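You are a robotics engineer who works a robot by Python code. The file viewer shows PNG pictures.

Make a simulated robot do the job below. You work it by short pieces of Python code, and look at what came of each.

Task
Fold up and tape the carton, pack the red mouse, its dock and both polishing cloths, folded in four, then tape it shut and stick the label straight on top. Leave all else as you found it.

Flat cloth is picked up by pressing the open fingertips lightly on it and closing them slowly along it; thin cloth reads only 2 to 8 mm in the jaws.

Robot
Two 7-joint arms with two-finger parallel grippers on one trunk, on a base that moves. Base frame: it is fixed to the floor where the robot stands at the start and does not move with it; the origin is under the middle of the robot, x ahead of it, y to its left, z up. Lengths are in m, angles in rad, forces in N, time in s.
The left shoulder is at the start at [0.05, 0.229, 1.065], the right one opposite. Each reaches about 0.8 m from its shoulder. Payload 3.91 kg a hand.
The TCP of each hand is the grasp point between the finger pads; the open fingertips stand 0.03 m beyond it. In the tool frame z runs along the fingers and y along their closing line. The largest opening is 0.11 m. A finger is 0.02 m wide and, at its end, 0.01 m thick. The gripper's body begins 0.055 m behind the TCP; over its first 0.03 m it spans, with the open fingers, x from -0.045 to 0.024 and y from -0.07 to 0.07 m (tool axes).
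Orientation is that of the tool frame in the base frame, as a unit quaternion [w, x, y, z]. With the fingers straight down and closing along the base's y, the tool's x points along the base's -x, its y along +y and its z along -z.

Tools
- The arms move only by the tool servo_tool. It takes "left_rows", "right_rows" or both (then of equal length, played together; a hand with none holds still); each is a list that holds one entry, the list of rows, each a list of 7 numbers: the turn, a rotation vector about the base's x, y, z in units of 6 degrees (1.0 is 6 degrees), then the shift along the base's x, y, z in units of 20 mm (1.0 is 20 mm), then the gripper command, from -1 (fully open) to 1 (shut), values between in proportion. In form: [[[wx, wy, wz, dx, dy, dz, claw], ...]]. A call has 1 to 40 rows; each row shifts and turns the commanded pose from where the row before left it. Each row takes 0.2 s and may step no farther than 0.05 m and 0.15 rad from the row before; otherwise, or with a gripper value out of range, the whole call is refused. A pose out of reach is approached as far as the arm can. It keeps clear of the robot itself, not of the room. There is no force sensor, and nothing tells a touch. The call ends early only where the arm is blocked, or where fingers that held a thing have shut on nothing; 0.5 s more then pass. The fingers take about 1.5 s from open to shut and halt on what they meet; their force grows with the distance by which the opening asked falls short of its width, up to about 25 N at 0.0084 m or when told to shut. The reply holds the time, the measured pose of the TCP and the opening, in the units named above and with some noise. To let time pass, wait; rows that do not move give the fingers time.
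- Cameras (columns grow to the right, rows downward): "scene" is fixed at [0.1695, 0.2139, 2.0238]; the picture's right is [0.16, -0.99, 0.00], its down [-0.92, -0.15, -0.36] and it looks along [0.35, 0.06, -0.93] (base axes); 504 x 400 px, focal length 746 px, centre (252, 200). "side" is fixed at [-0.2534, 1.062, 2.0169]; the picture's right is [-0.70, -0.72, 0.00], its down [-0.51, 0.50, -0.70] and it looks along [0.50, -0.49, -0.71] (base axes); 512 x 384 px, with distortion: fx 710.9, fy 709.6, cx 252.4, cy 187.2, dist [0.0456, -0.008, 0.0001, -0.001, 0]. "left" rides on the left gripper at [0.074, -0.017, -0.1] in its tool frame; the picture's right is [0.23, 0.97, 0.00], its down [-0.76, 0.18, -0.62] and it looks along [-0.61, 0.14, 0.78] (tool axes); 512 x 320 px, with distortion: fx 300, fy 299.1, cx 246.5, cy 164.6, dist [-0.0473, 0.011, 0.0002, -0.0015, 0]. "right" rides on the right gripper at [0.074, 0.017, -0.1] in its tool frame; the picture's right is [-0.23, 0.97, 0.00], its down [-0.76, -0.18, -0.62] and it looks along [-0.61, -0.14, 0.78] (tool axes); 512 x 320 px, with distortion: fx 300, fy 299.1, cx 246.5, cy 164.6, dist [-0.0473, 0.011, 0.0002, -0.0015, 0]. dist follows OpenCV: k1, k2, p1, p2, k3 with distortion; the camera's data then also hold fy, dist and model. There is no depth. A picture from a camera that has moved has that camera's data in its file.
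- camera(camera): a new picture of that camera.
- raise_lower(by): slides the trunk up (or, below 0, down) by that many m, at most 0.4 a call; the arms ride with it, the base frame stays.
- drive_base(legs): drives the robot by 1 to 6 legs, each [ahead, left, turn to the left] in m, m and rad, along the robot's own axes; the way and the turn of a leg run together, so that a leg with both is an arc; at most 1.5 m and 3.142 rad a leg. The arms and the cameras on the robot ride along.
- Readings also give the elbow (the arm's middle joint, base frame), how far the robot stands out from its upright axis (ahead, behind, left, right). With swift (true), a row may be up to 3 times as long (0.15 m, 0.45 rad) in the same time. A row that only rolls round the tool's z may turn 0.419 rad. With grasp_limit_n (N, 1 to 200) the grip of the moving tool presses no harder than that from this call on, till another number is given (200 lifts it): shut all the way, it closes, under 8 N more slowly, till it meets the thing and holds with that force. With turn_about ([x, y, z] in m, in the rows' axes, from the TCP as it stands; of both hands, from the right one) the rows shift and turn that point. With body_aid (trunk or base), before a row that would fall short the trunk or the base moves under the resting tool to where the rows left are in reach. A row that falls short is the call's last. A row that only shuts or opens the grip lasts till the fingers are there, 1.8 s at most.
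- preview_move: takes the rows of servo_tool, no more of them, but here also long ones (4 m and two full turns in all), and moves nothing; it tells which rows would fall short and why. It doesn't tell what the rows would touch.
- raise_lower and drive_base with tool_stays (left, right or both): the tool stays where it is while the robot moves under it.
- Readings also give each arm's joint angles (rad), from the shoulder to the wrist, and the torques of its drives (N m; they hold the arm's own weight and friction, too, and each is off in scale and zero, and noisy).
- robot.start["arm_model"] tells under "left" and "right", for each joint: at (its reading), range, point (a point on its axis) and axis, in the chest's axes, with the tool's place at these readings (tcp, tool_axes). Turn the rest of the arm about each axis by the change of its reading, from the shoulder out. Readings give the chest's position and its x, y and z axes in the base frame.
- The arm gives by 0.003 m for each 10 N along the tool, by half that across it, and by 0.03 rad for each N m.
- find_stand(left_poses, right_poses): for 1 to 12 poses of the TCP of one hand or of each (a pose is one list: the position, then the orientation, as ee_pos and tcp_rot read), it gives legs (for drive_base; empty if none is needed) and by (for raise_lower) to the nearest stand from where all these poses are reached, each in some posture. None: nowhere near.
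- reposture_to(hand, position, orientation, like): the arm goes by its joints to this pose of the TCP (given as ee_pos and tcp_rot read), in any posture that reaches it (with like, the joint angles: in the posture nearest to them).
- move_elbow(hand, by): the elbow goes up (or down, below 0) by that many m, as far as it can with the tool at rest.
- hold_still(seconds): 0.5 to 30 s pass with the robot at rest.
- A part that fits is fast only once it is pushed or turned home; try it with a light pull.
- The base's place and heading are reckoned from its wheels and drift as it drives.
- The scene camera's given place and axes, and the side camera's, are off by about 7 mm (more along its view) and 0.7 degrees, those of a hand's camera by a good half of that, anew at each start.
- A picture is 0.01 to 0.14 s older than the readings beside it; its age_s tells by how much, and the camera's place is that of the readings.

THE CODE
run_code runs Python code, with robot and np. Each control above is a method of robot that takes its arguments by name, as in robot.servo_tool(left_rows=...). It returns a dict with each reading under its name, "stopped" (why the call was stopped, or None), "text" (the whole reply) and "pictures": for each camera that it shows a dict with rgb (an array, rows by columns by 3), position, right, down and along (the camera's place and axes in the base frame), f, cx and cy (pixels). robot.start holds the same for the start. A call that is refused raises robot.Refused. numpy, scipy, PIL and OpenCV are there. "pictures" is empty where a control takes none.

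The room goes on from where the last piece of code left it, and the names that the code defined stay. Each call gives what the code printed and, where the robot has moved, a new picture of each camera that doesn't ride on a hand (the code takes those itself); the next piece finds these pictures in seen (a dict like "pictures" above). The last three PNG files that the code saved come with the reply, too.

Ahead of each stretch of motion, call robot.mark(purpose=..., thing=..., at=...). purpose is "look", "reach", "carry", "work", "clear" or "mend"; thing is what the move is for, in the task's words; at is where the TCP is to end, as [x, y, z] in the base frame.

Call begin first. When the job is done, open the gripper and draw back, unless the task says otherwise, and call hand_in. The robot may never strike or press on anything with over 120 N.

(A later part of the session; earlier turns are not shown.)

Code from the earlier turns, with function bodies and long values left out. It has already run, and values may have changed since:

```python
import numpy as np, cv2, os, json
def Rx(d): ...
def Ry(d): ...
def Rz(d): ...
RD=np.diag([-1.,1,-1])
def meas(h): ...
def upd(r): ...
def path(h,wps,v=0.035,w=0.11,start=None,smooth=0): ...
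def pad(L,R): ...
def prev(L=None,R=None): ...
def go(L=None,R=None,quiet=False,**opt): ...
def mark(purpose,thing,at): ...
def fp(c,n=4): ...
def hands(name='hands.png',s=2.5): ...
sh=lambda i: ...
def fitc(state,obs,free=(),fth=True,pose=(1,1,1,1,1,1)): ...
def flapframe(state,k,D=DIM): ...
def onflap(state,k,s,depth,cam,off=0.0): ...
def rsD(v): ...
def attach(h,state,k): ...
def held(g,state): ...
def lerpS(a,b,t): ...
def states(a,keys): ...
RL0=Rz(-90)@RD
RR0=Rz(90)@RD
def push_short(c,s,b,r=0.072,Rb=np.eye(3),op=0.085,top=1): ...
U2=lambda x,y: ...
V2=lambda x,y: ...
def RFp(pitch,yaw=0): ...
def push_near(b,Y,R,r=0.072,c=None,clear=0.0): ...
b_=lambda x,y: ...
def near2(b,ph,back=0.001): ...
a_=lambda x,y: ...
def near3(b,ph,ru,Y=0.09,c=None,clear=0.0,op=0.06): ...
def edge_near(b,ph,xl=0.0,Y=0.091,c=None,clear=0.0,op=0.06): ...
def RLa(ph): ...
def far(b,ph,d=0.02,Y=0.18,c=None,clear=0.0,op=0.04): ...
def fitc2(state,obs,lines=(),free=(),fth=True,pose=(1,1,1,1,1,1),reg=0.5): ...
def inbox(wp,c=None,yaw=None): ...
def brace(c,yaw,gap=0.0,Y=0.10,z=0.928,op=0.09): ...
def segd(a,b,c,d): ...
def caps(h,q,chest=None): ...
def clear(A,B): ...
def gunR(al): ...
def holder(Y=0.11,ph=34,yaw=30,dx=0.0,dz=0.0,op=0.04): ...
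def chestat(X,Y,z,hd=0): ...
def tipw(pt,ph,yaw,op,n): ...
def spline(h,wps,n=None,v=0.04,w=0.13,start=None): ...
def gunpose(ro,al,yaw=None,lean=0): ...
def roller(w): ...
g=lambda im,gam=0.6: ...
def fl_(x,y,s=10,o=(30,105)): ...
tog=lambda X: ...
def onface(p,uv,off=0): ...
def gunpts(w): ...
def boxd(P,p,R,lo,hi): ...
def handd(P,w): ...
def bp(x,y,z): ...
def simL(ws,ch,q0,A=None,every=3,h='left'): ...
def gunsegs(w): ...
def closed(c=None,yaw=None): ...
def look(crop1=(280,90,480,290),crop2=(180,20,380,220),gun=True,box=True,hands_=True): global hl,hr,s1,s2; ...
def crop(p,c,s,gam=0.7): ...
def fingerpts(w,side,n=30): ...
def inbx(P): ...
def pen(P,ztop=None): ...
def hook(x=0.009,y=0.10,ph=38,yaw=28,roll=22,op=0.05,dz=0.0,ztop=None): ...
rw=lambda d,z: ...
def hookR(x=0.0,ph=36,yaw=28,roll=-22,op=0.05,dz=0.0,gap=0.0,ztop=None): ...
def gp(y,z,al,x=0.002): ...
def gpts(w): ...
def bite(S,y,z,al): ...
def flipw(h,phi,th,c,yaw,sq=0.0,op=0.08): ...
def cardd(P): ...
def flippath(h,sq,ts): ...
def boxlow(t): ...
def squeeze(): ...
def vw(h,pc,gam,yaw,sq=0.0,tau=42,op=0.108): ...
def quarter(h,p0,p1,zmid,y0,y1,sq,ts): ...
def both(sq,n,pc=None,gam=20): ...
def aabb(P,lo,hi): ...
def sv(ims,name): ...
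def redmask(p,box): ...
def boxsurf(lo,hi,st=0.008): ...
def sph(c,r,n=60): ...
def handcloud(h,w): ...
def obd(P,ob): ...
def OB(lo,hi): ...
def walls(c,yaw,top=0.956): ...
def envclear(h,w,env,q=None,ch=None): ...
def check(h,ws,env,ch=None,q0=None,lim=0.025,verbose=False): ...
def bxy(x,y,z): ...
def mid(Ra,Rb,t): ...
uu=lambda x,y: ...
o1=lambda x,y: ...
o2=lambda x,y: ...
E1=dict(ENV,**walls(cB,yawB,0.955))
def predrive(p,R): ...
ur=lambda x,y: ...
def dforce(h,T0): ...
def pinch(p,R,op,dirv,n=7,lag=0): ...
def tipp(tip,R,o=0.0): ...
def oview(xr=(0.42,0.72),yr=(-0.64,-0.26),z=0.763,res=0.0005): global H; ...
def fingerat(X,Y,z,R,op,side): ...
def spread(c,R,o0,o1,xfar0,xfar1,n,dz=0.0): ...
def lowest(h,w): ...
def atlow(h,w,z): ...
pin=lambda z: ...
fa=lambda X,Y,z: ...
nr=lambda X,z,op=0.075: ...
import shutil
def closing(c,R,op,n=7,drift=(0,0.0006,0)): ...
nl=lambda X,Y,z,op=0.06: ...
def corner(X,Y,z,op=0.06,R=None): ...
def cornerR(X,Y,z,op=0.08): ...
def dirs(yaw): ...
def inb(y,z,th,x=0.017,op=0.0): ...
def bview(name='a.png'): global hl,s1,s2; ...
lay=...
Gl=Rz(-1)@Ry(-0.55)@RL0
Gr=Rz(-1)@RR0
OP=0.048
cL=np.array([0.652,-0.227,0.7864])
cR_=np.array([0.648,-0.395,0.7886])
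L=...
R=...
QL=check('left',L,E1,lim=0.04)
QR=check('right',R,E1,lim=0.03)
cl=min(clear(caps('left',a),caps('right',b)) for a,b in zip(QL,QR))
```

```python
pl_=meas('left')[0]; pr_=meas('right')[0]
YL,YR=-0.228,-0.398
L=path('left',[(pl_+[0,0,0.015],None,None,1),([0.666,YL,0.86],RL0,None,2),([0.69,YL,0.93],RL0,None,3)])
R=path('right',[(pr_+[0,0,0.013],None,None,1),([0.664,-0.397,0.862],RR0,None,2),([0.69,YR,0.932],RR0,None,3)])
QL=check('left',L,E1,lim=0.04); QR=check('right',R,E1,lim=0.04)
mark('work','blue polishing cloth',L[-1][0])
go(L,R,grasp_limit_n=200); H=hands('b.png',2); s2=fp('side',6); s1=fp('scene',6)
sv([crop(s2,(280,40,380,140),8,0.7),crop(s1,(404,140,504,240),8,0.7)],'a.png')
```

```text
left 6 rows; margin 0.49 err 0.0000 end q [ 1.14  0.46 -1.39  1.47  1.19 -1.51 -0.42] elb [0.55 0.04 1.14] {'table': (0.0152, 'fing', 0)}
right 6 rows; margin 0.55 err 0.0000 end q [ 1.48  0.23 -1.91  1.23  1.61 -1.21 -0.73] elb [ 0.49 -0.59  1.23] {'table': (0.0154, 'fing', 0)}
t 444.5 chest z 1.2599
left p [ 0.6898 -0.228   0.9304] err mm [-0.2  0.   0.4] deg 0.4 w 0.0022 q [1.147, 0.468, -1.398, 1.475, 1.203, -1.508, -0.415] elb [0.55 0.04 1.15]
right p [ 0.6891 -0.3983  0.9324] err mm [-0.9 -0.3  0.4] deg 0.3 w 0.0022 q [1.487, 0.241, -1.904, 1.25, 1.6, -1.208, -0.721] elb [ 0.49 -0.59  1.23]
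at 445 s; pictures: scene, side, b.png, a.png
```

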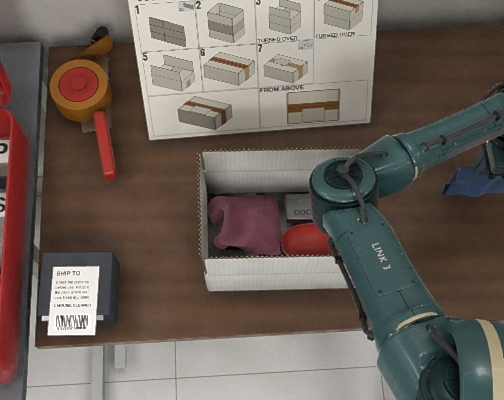

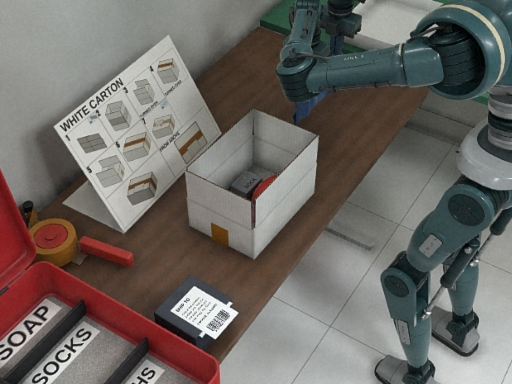

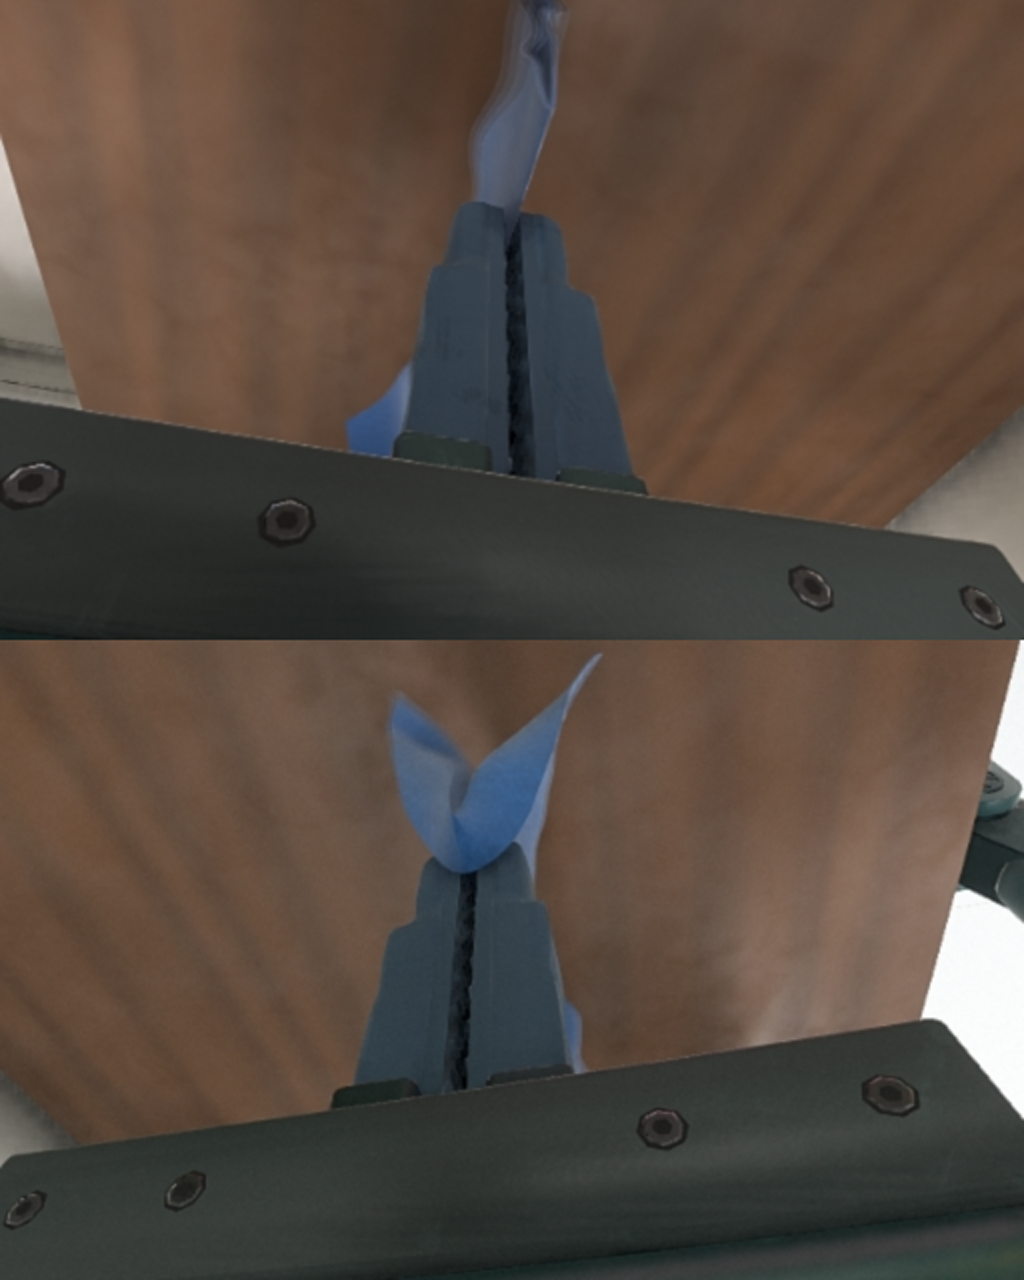

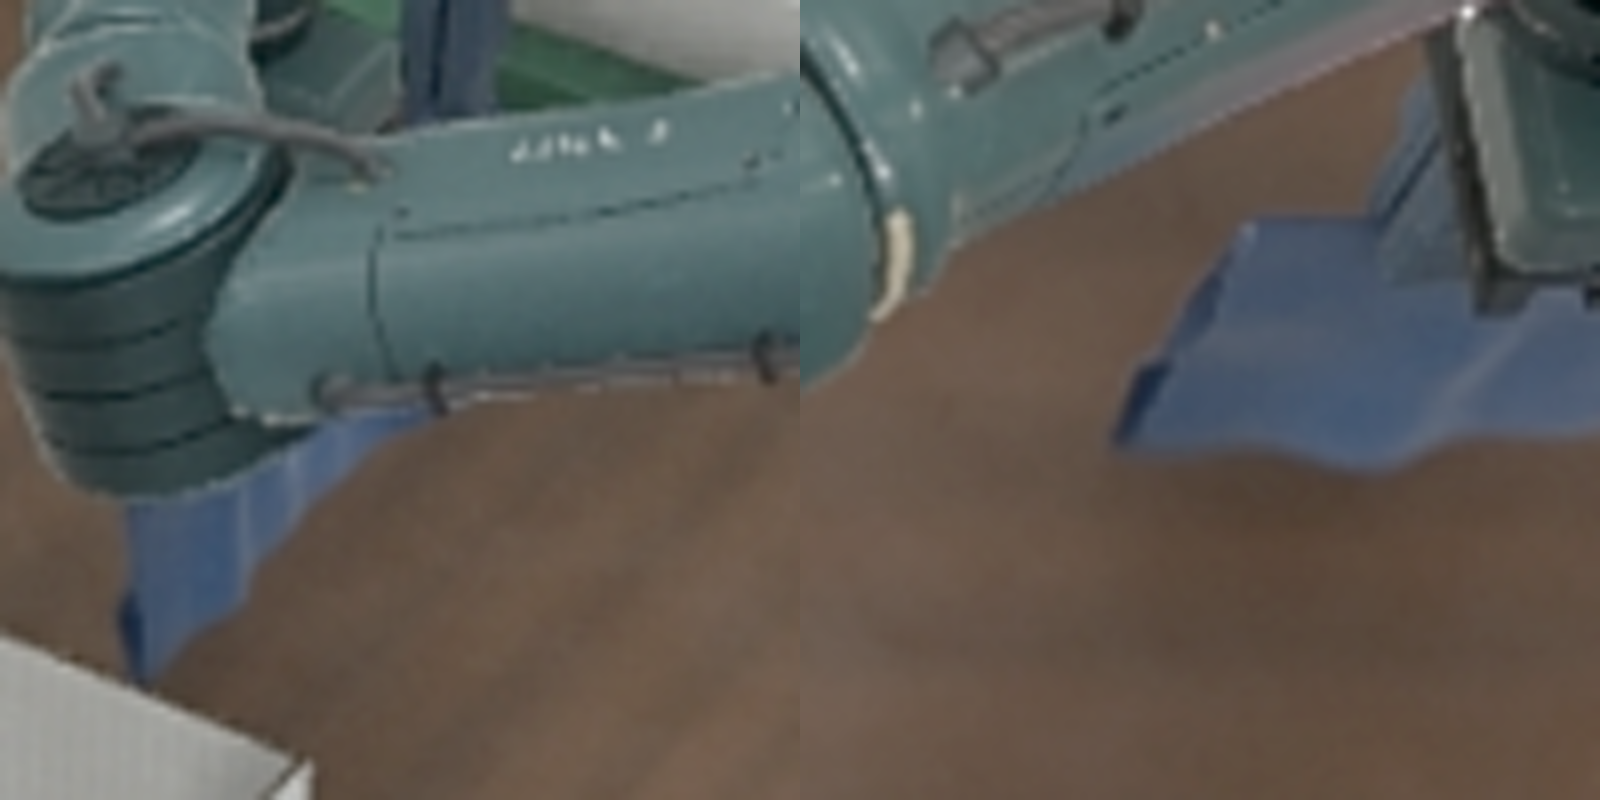

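```python
lay=[(0.681,0.122,3),(0.662,0.105,7),(0.639,0.094,12),(0.616,0.079,17),(0.594,0.061,22),(0.573,0.043,27),(0.553,0.027,31),(0.537,0.014,34)]
L2=[tipp([x,YL,0.7605+h],Ry(-a)@RL0) for x,h,a in lay]; R2=[tipp([x,YR-0.001,0.7625+h],Ry(-a)@RR0) for x,h,a in lay]
for W in(L2,R2):
    p,Rm,_=W[-1]; W+=[(p+[-0.004,0,0.004],Rm,0.016),(p+[-0.008,0,0.011],Rm,0.034),(p+[-0.014,0,0.022],Rm,0.045),(p+[-0.012,0,0.05],Rm,0.05)]
G2=RD.copy()
L2+=spline('left',[([0.542,YL-0.016,0.885],mid(L2[-1][1],G2,0.5),None),([0.56,-0.305,0.915],G2,0.058)],start=L2[-1],w=0.14)
R2+=spline('right',[([0.545,-0.455,0.92],mid(R2[-1][1],Rx(15)@RR0,0.5),None),([0.575,-0.515,0.96],Rx(15)@RR0,0.05)],start=R2[-1],n=7)
L2,R2=pad(L2,R2)
QL2=check('left',L2,E1,lim=0.05); QR2=check('right',R2,E1); cl=min(clear(caps('left',a),caps('right',b)) for a,b in zip(QL2,QR2)); print(cl)
Lx=path('left',[([0.59,-0.31,0.788],G2,0.06)],start=L2[-1]); check('left',Lx,E1,q0=QL2[-1],lim=0.06);
```

```text
left 24 rows; margin 0.07 err 0.0001 end q [ 0.61  0.16 -0.97  1.75  0.63 -1.93  1.27] elb [ 0.46 -0.04  1.01] {'table': (0.0084, 'fing', 8), 'near': (0.0359, 'upper', 22), 'rgt': (0.0365, 'upper', 22)}
right 24 rows; margin 0.26 err 0.0002 end q [ 1.8   0.8  -2.27  1.84  1.84 -0.84 -0.91] elb [ 0.38 -0.73  1.3 ] {'table': (0.0104, 'fing', 8)}
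(np.float64(0.071), 'motor', 'motor')
left 4 rows; margin 0.17 err 0.0000 end q [ 0.56  0.12 -1.05  1.34  0.54 -1.55  1.11] elb [ 0.45 -0.05  1.  ] {'table': (-0.002, 'fing', 3), 'near': (0.0383, 'upper', 0), 'rgt': (0.0388, 'upper', 0)}
at 445 s; pictures: none, as the robot has not moved
```

```python
upd(robot.move_elbow(hand='left',by=0.055))
QL2=check('left',L2,E1,lim=0.05); cl=min(clear(caps('left',a),caps('right',b)) for a,b in zip(QL2,QR2)); print(cl)
mark('work','blue polishing cloth',L2[7][0])
if cl[0]>0.03:
    go(L2,R2); oview(xr=(0.45,0.71),yr=(-0.48,-0.14))
```

```text
left 24 rows; margin 0.31 err 0.0001 end q [ 0.91  0.3  -1.33  1.75  0.96 -1.7   1.51] elb [ 0.52 -0.01  1.08] {'table': (0.0084, 'fing', 8)}
(np.float64(0.071), 'motor', 'motor')
t 452.7 chest z 1.2595
left p [ 0.5601 -0.305   0.9154] err mm [0.1 0.  0.4] deg 0.5 w 0.0581 q [0.899, 0.29, -1.307, 1.752, 0.944, -1.716, 1.504] elb [ 0.52 -0.01  1.07]
right p [ 0.5742 -0.5157  0.959 ] err mm [-0.8 -0.7 -1. ] deg 0.2 w 0.0502 q [1.656, 0.864, -2.066, 1.838, 1.73, -0.965, -0.88] elb [ 0.37 -0.75  1.27]
at 453 s; pictures: scene, side, b.png, a.png
```

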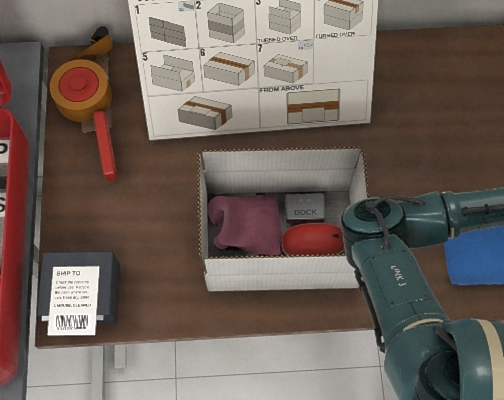

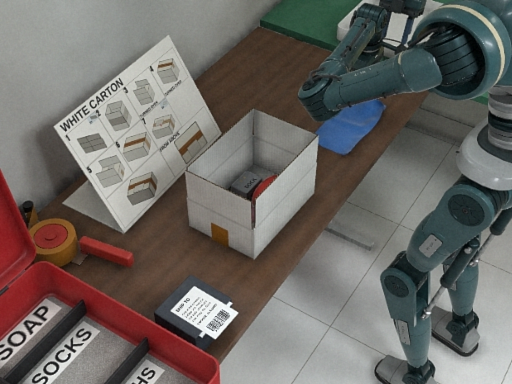

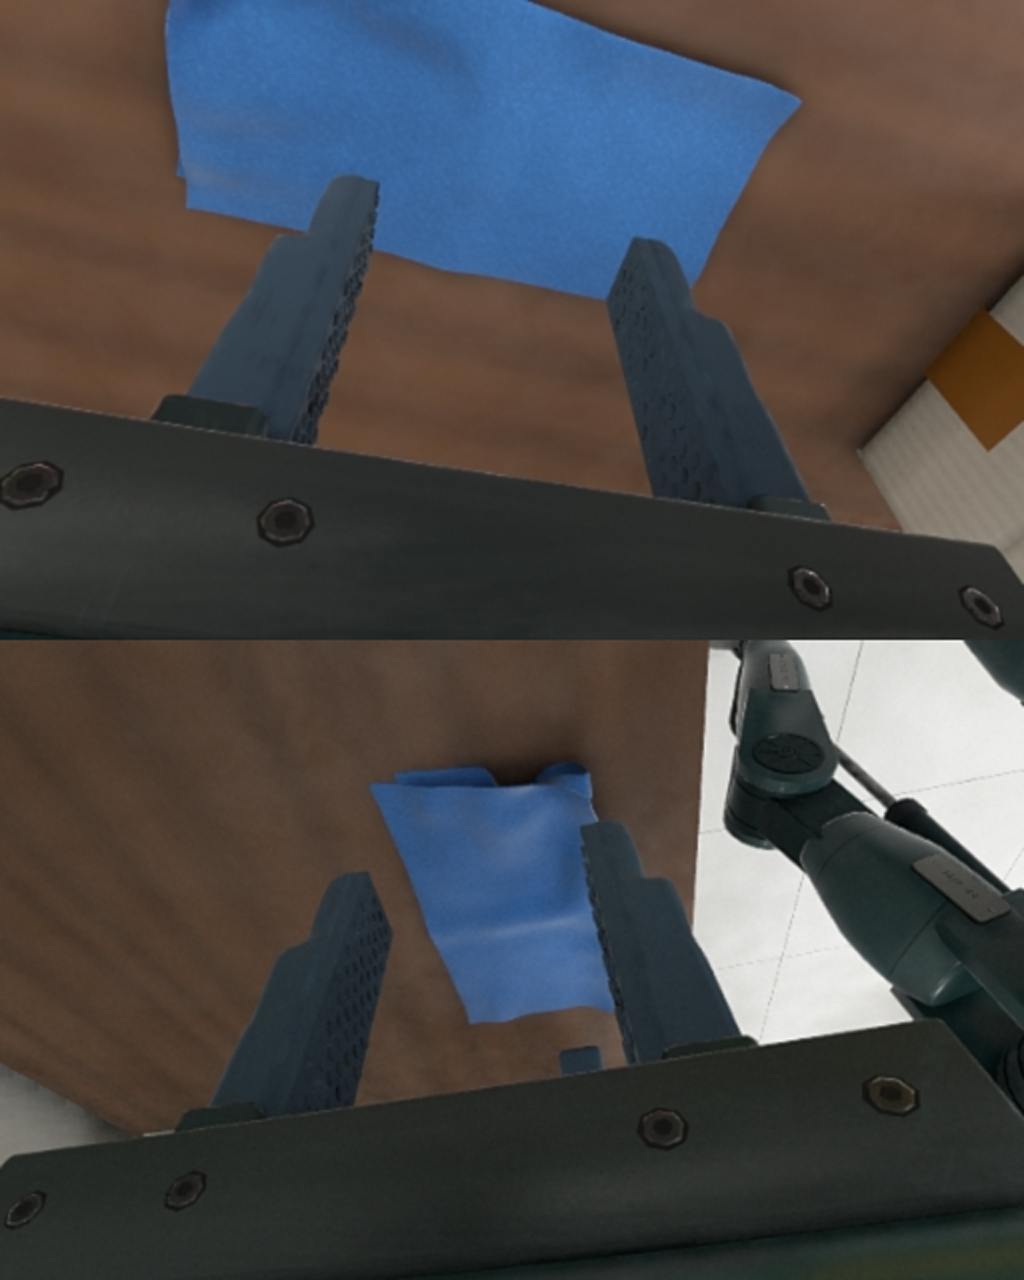

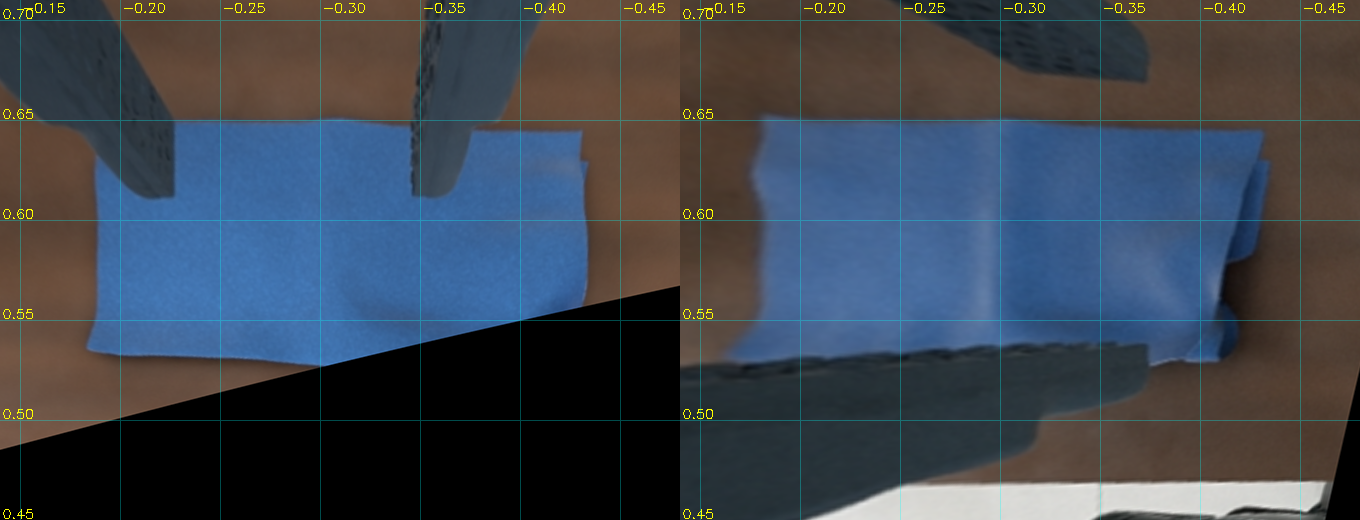

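```python
G2=Rz(-1)@RD; OP=0.048
cL=np.array([0.590,-0.3105,0.7866])
L=path('left',[(cL+[0,0,0.03],G2,OP,3),(cL+[0,0,0.011],None,None,1),(cL+[0,0,0.005],None,None,1),(cL,None,None,1),(cL,None,None,1)])
QL=check('left',L,E1,lim=0.06)
mark('reach','blue polishing cloth',cL)
go(L,None); oview(xr=(0.48,0.68),yr=(-0.46,-0.16)); shutil.copy('a.png','c.png')
mark('work','blue polishing cloth',cL)
go([(cL,G2,0.0)],None,grasp_limit_n=7.5)
oview(xr=(0.48,0.68),yr=(-0.46,-0.16))
```

```text
left 7 rows; margin 0.38 err 0.0001 end q [ 0.79  0.2  -1.4   1.33  0.83 -1.39  1.29] elb [ 0.5  -0.03  1.04] {'table': (-0.0034, 'fing', 6), 'near': (0.0416, 'upper', 6), 'rgt': (0.0418, 'upper', 5)}
t 454.2 chest z 1.2601
left p [ 0.5906 -0.3109  0.7906] err mm [ 0.6 -0.4  4. ] deg 0.3 w 0.0482 q [0.796, 0.202, -1.407, 1.337, 0.829, -1.393, 1.293] elb [ 0.5  -0.03  1.05]
t 458.0 chest z 1.2599
left p [ 0.5909 -0.3112  0.7904] err mm [ 0.9 -0.7  3.8] deg 0.4 w 0.0022 q [0.794, 0.202, -1.405, 1.34, 0.824, -1.393, 1.293] elb [ 0.5  -0.03  1.05]
at 458 s; pictures: scene, side, c.png, b.png, a.png
```

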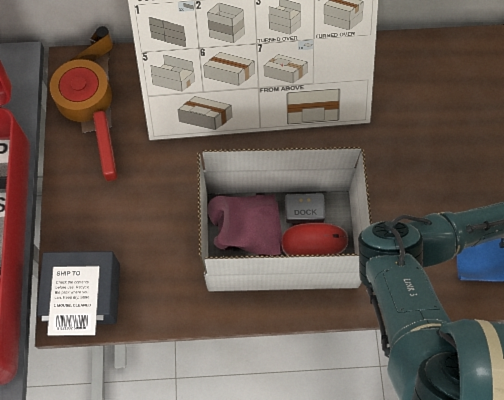

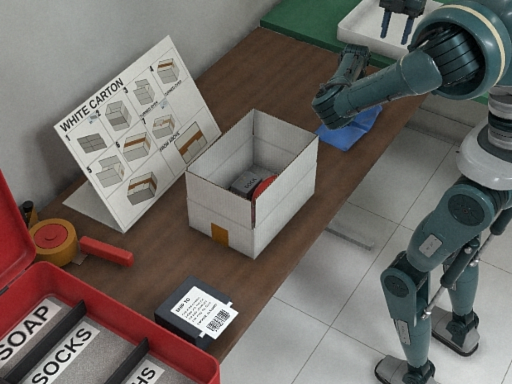

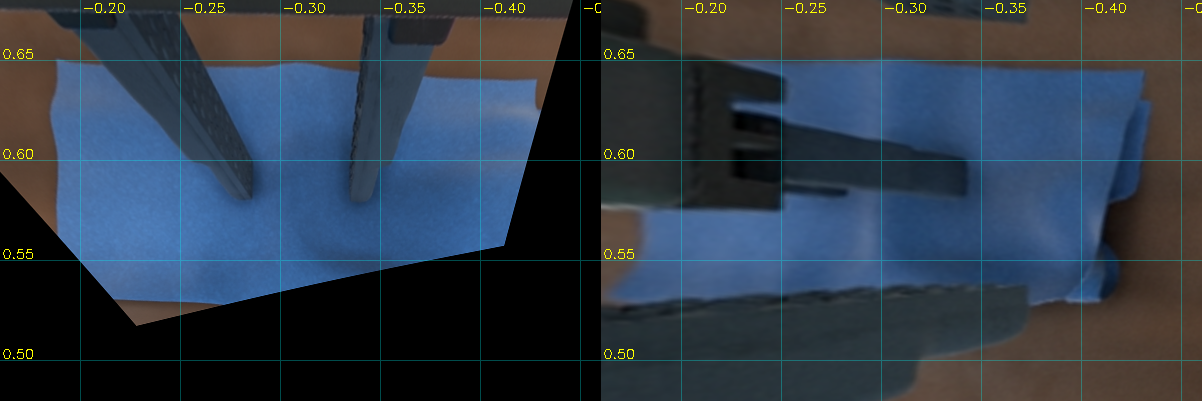

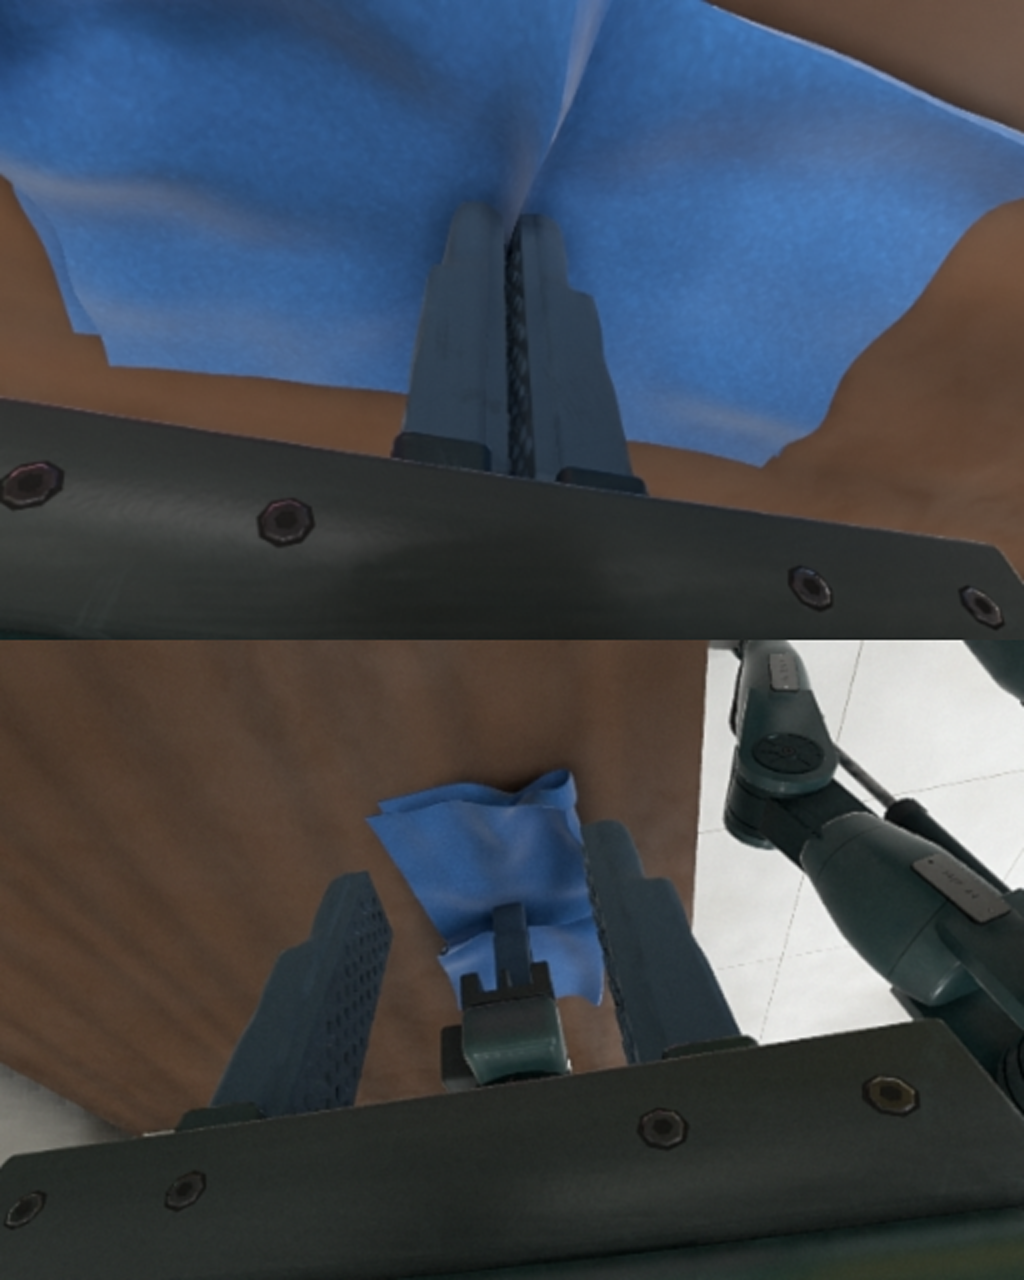

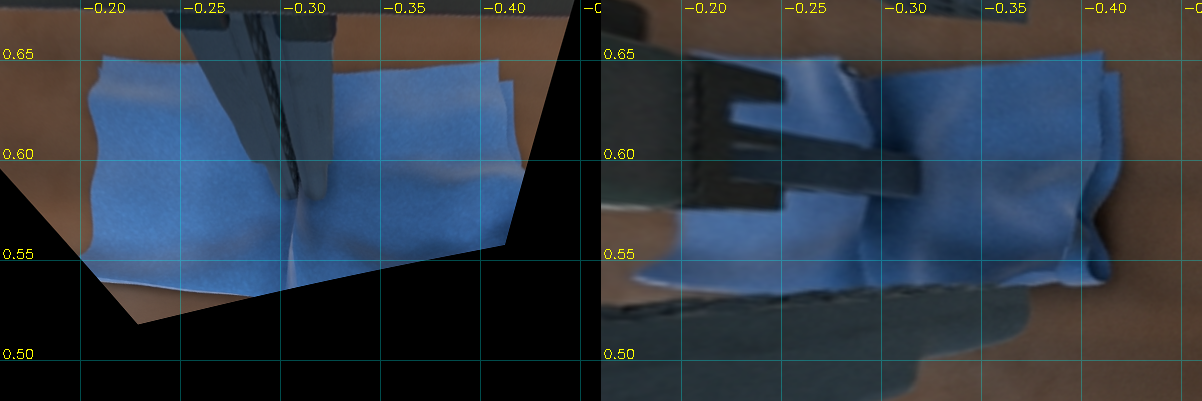

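```python
pl_=meas('left')[0]
L=path('left',[(pl_+[0,0,0.0],None,None,1),(pl_+[0,0,0.012],None,None,1),(pl_+[0.001,0,0.032],None,None,1)])
go(L,None,grasp_limit_n=200)
H=hands('b.png',2); s2=fp('side',4); sv([crop(s2,(290,60,400,170),7,0.7),crop(H['right'],(170,50,330,200),6)],'a.png')
```

```text
t 459.0 chest z 1.2599
left p [ 0.5922 -0.3116  0.8231] err mm [ 0.2 -0.5  0.7] deg 0.3 w 0.0022 q [0.827, 0.227, -1.374, 1.431, 0.85, -1.475, 1.321] elb [ 0.51 -0.03  1.06]
at 459 s; pictures: scene, side, b.png, a.png
```

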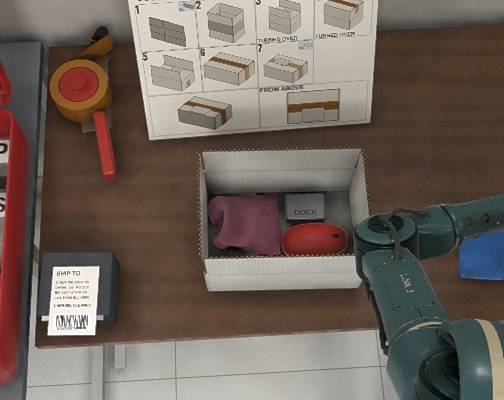

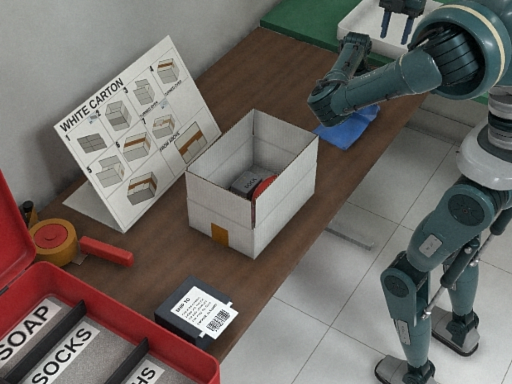

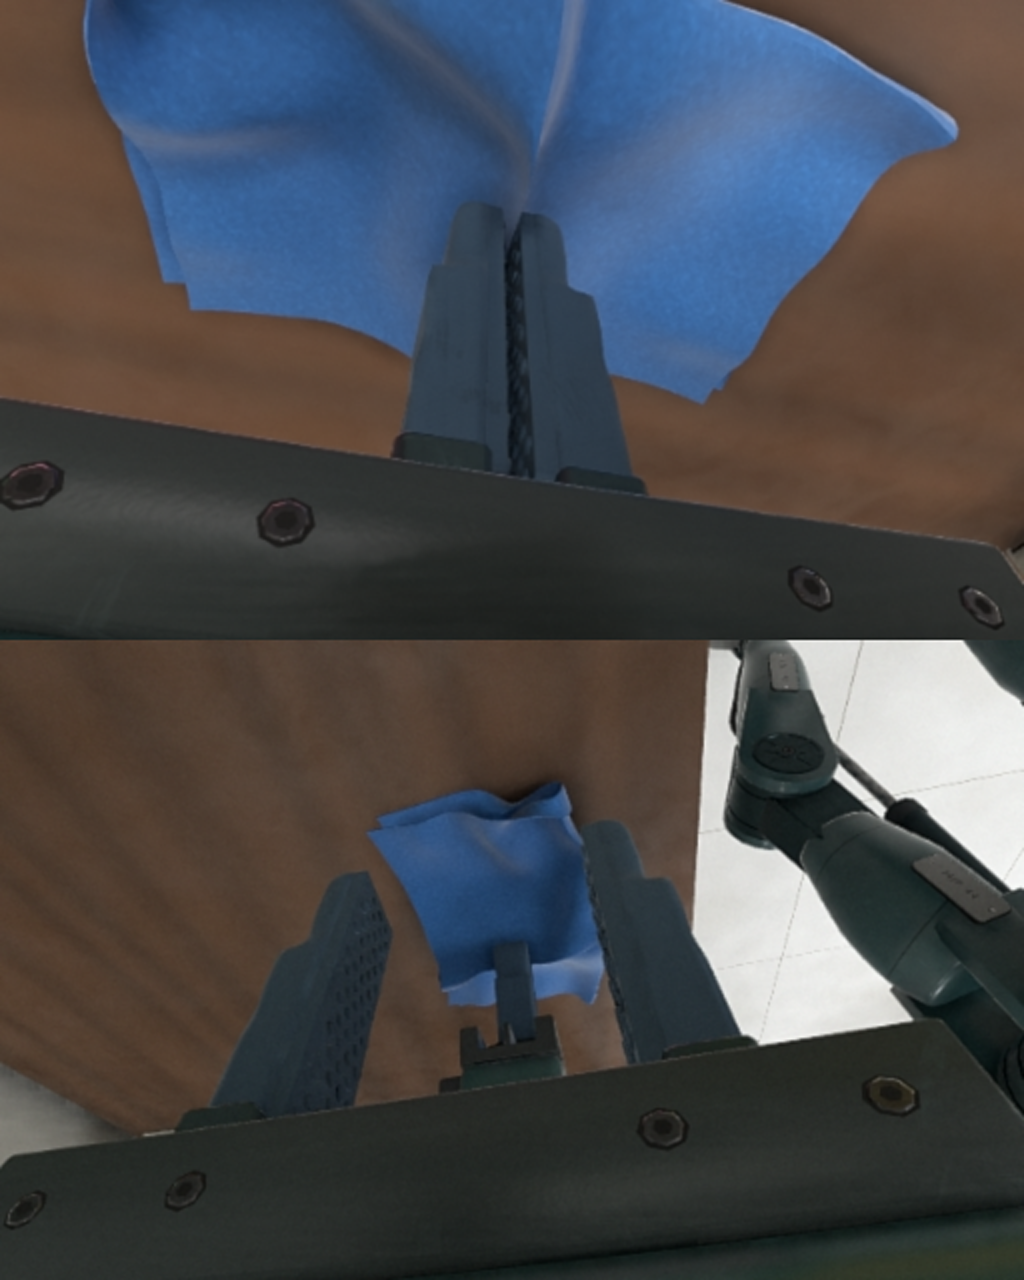

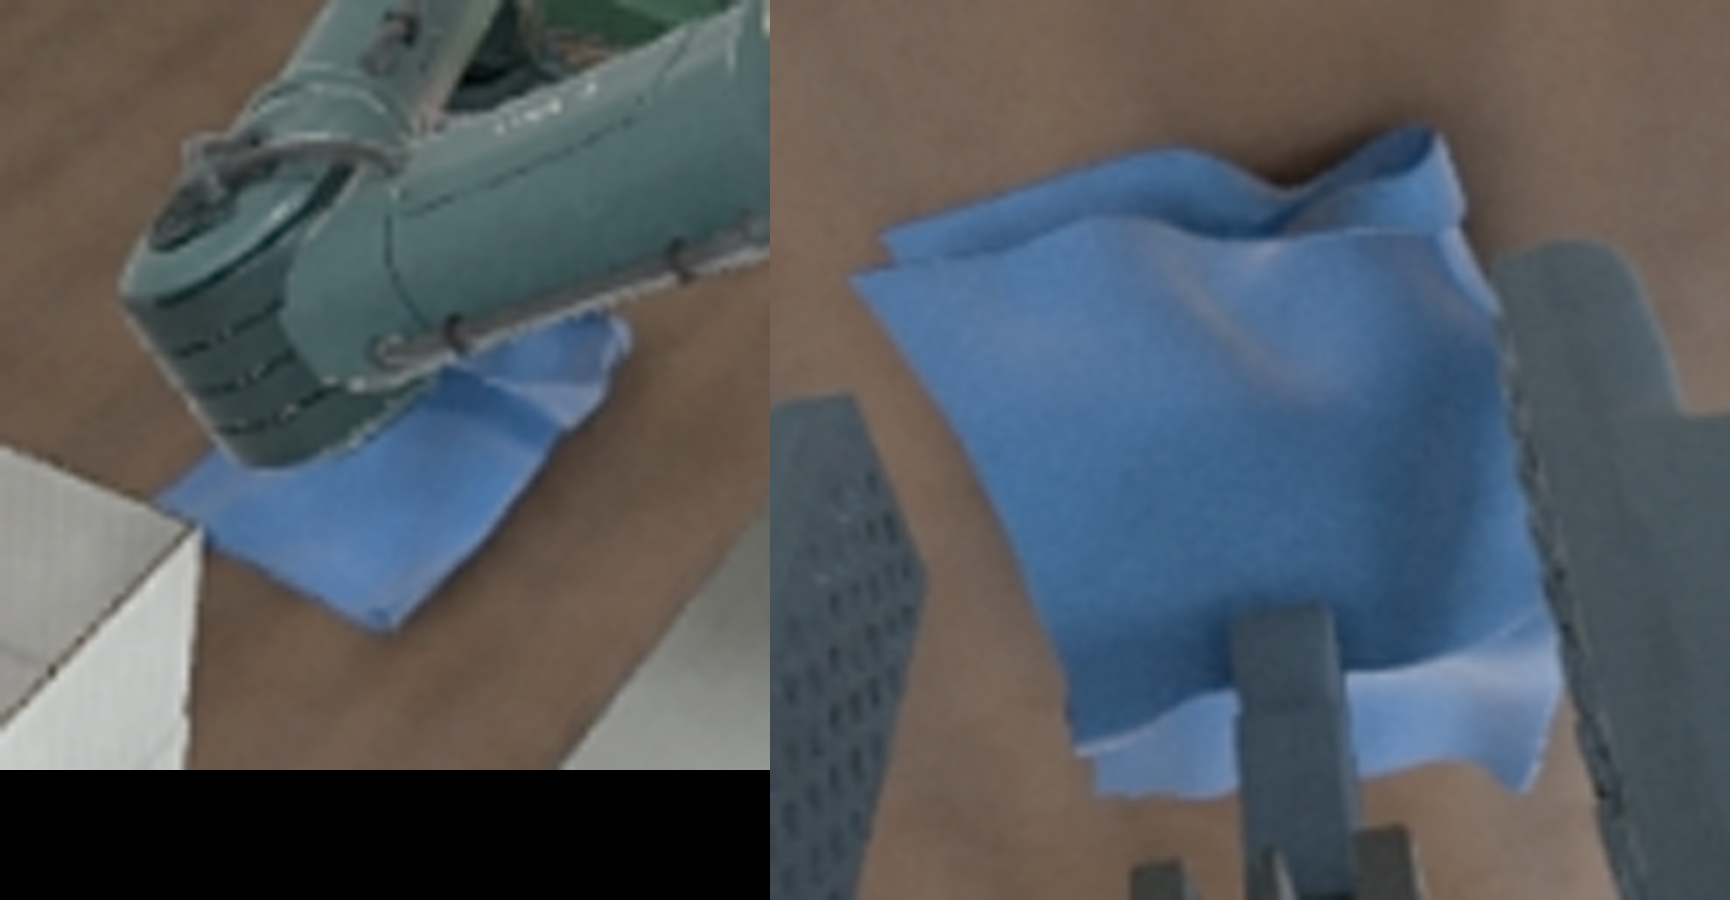

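```python
L=path('left',[(pl_+[0.003,0,0.075],None,None,2),(pl_+[0.010,0.005,0.15],None,None,3)])
go(L,None)
H=hands('b.png',2); s2=fp('side',4); s1=fp('scene',4); sv([crop(s2,(290,50,400,160),7,0.7),crop(H['right'],(130,50,350,270),4)],'a.png')
```

```text
t 460.6 chest z 1.2595
left p [ 0.6015 -0.3061  0.9408] err mm [0.6 0.1 0.4] deg 0.4 w 0.0022 q [0.977, 0.278, -1.257, 1.655, 1.005, -1.728, 1.398] elb [ 0.54 -0.02  1.1 ]
at 461 s; pictures: scene, side, b.png, a.png
```

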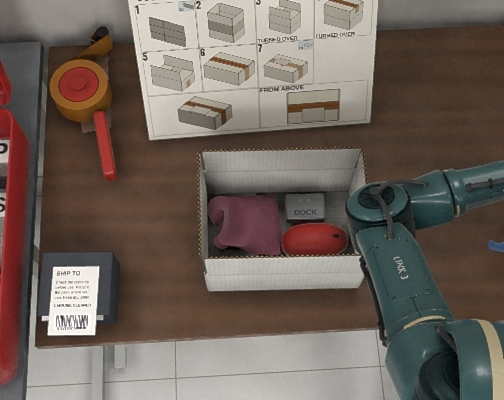

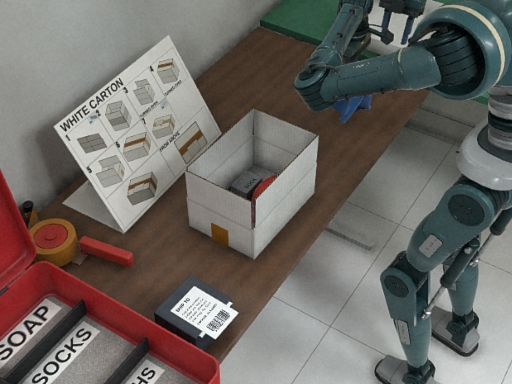

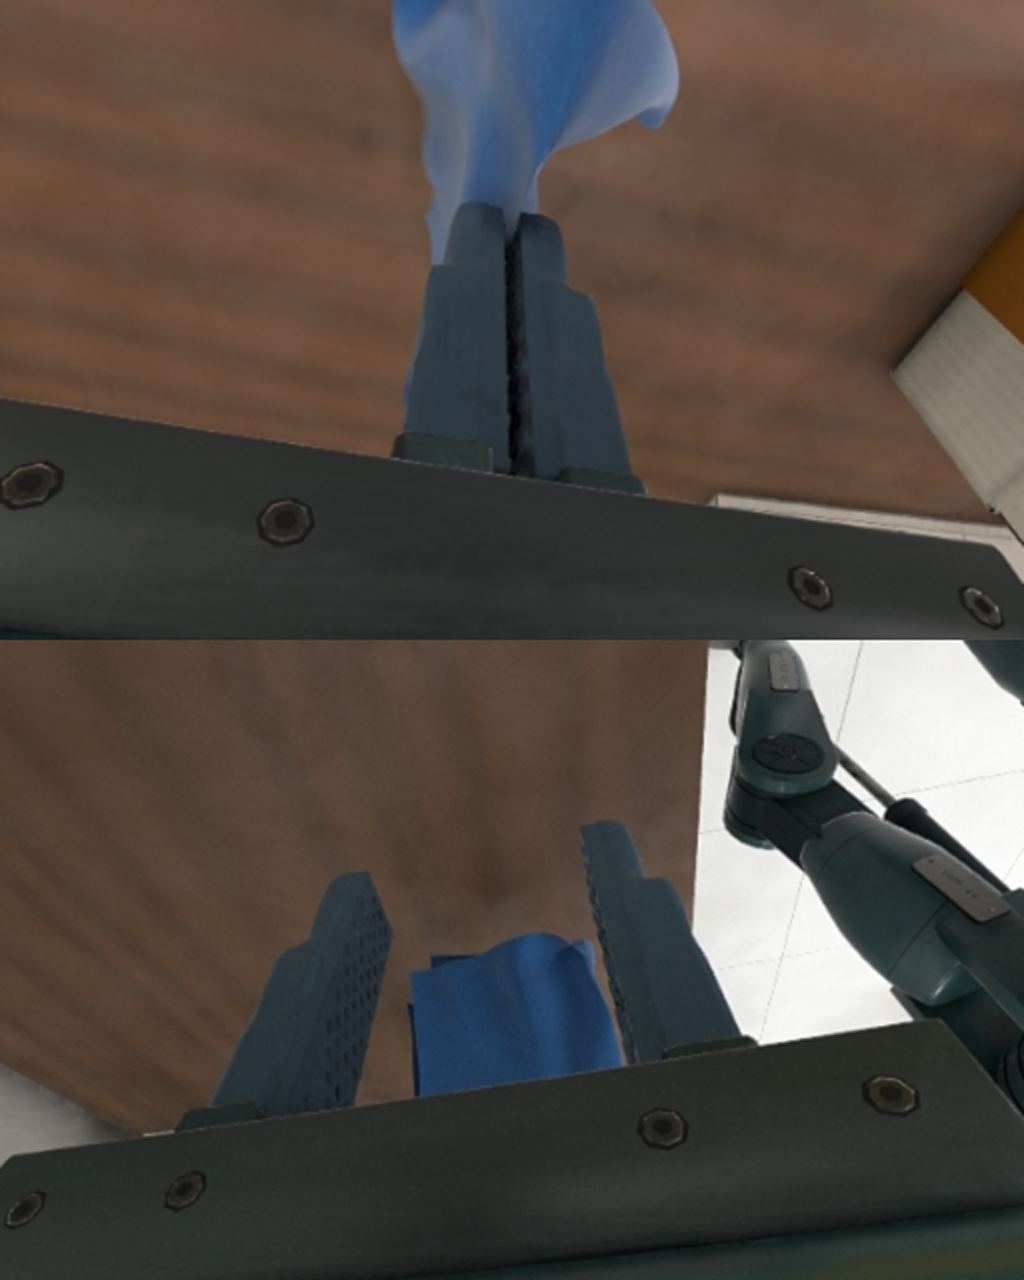

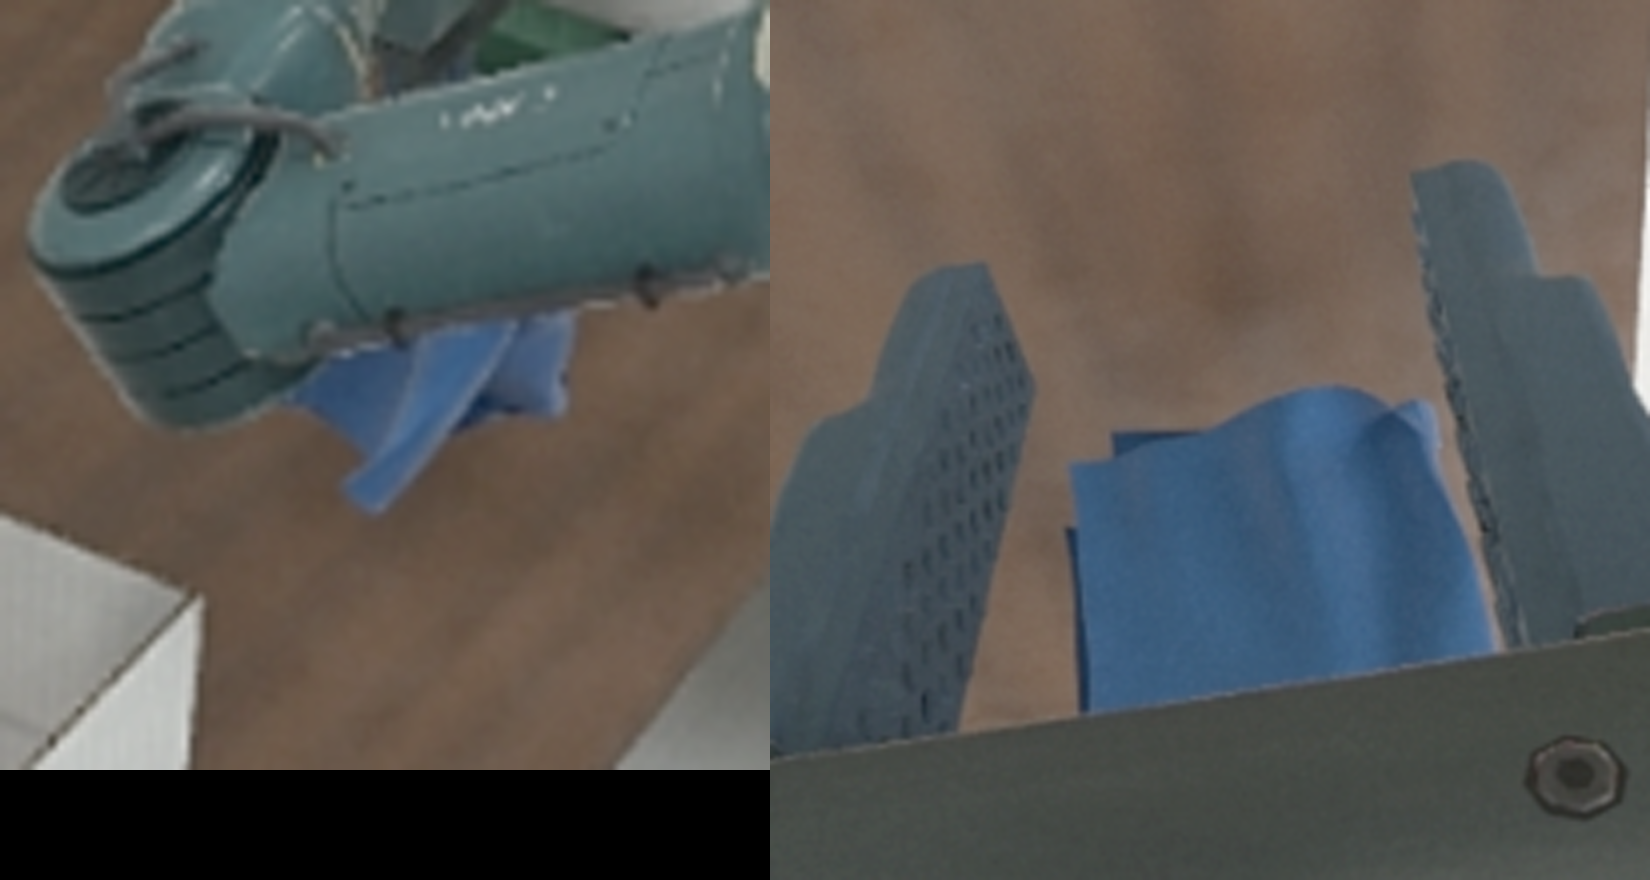

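```python
A=spline('left',[([0.61,-0.27,1.05],None,None),([0.63,-0.15,1.12],Rz(-1.4)@RD,None),inb(-0.06,1.10,-10),inb(0.01,1.07,-18),inb(0.005,0.97,-22),inb(-0.018,0.905,-29),inb(-0.032,0.880,-32)],v=0.04)
B=[inb(*t) for t in [(-0.032,0.866,-31),(-0.016,0.858,-25),(0.002,0.850,-17),(0.020,0.842,-9),(0.038,0.834,-1),(0.054,0.827,7),(0.069,0.820,14),(0.082,0.813,21),(0.092,0.807,27),(0.099,0.803,31)]]
QL=check('left',A+B,E1,lim=0.03,verbose=True)
prev(A+B,None)
```

```text
0 [ 0.603 -0.299  0.983] [ 1.03  0.29 -1.2   1.72  1.08 -1.81  1.41] m 0.20 e 0.0000 [ 0.55 -0.01  1.11]
1 [ 0.606 -0.287  1.02 ] [ 1.08  0.32 -1.15  1.77  1.14 -1.88  1.43] m 0.12 e 0.0000 [ 0.55 -0.    1.13]
2 [ 0.61 -0.27  1.05] [ 1.12  0.36 -1.1   1.81  1.21 -1.94  1.43] m 0.07 e 0.0000 [0.56 0.01 1.14]
3 [ 0.615 -0.246  1.076] [ 1.16  0.42 -1.06  1.85  1.28 -1.98  1.42] m 0.03 e 0.0001 [0.56 0.03 1.15]
4 [ 0.621 -0.211  1.099] [ 1.22  0.53 -1.05  1.89  1.37 -1.98  1.39] m 0.03 e 0.0000 [0.56 0.06 1.17]
5 [ 0.627 -0.173  1.115] [ 1.25  0.65 -1.03  1.93  1.44 -1.98  1.33] m 0.03 e 0.0000 [0.55 0.09 1.19]
6 [ 0.631 -0.137  1.121] [ 1.24  0.76 -0.98  1.96  1.47 -1.97  1.25] m 0.04 e 0.0000 [0.53 0.12 1.19]
7 [ 0.635 -0.099  1.124] [ 1.21  0.89 -0.93  1.98  1.51 -1.94  1.15] m 0.07 e 0.0000 [0.51 0.16 1.2 ]
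8 [ 0.638 -0.06   1.127] [ 1.17  1.01 -0.88  1.98  1.55 -1.9   1.04] m 0.11 e 0.0000 [0.48 0.19 1.2 ]
9 [ 0.641 -0.02   1.128] [ 1.12  1.13 -0.83  1.95  1.59 -1.85  0.91] m 0.15 e 0.0000 [0.45 0.21 1.21]
10 [0.643 0.019 1.129] [ 1.08  1.25 -0.8   1.91  1.64 -1.8   0.78] m 0.20 e 0.0000 [0.43 0.23 1.22]
11 [0.645 0.057 1.129] [ 1.03  1.35 -0.77  1.85  1.7  -1.75  0.64] m 0.25 e 0.0000 [0.4  0.24 1.23]
12 [0.646 0.102 1.116] [ 0.95  1.46 -0.77  1.76  1.78 -1.65  0.44] m 0.35 e 0.0001 [0.37 0.26 1.24]
13 [0.646 0.122 1.095] [ 0.88  1.51 -0.8   1.7   1.85 -1.56  0.32] m 0.45 e 0.0000 [0.36 0.26 1.25]
14 [0.646 0.121 1.06 ] [ 0.82  1.52 -0.85  1.68  1.86 -1.45  0.27] m 0.56 e 0.0000 [0.36 0.26 1.25]
15 [0.646 0.12  1.016] [ 0.75  1.5  -0.91  1.65  1.87 -1.33  0.21] m 0.68 e 0.0000 [0.36 0.26 1.24]
16 [0.646 0.116 0.977] [ 0.69  1.46 -0.95  1.6   1.91 -1.23  0.14] m 0.78 e 0.0000 [0.37 0.26 1.23]
17 [0.646 0.103 0.94 ] [ 0.63  1.41 -0.98  1.55  1.96 -1.14  0.06] m 0.86 e 0.0000 [0.37 0.25 1.21]
18 [0.646 0.086 0.905] [ 0.58  1.34 -1.01  1.48  2.01 -1.08 -0.01] m 0.85 e 0.0000 [0.38 0.25 1.19]
19 [0.646 0.086 0.892] [ 0.58  1.31 -1.02  1.46  1.99 -1.06 -0.01] m 0.88 e 0.0000 [0.38 0.24 1.19]
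20 [0.646 0.099 0.885] [ 0.6   1.32 -1.04  1.48  1.87 -1.06  0.06] m 0.95 e 0.0000 [0.38 0.24 1.19]
21 [0.646 0.113 0.879] [ 0.63  1.32 -1.08  1.51  1.7  -1.07  0.18] m 0.94 e 0.0000 [0.39 0.24 1.19]
22 [0.647 0.127 0.872] [ 0.66  1.31 -1.11  1.54  1.53 -1.09  0.29] m 0.92 e 0.0000 [0.39 0.24 1.19]
23 [0.647 0.141 0.864] [ 0.68  1.29 -1.14  1.55  1.36 -1.13  0.4 ] m 0.88 e 0.0000 [0.39 0.24 1.18]
24 [0.647 0.153 0.857] [ 0.7   1.26 -1.18  1.56  1.2  -1.18  0.5 ] m 0.83 e 0.0000 [0.4  0.23 1.18]
25 [0.648 0.164 0.849] [ 0.7   1.23 -1.21  1.55  1.06 -1.23  0.57] m 0.78 e 0.0000 [0.4  0.23 1.17]
26 [0.648 0.174 0.841] [ 0.71  1.19 -1.24  1.54  0.93 -1.29  0.64] m 0.72 e 0.0000 [0.41 0.22 1.16]
27 [0.648 0.181 0.834] [ 0.71  1.15 -1.27  1.51  0.83 -1.34  0.69] m 0.67 e 0.0000 [0.42 0.22 1.15]
28 [0.648 0.186 0.829] [ 0.71  1.12 -1.29  1.49  0.77 -1.37  0.72] m 0.63 e 0.0000 [0.42 0.21 1.15]
left 29 rows; margin 0.03 err 0.0001 end q [ 0.71  1.12 -1.29  1.49  0.77 -1.37  0.72] elb [0.42 0.21 1.15] {'near': (0.0092, 'cam', 25), 'far': (0.0268, 'motor', 28), 'lft': (0.0118, 'body', 26)}
every row is in reach
at 461 s; pictures: scene, side
```

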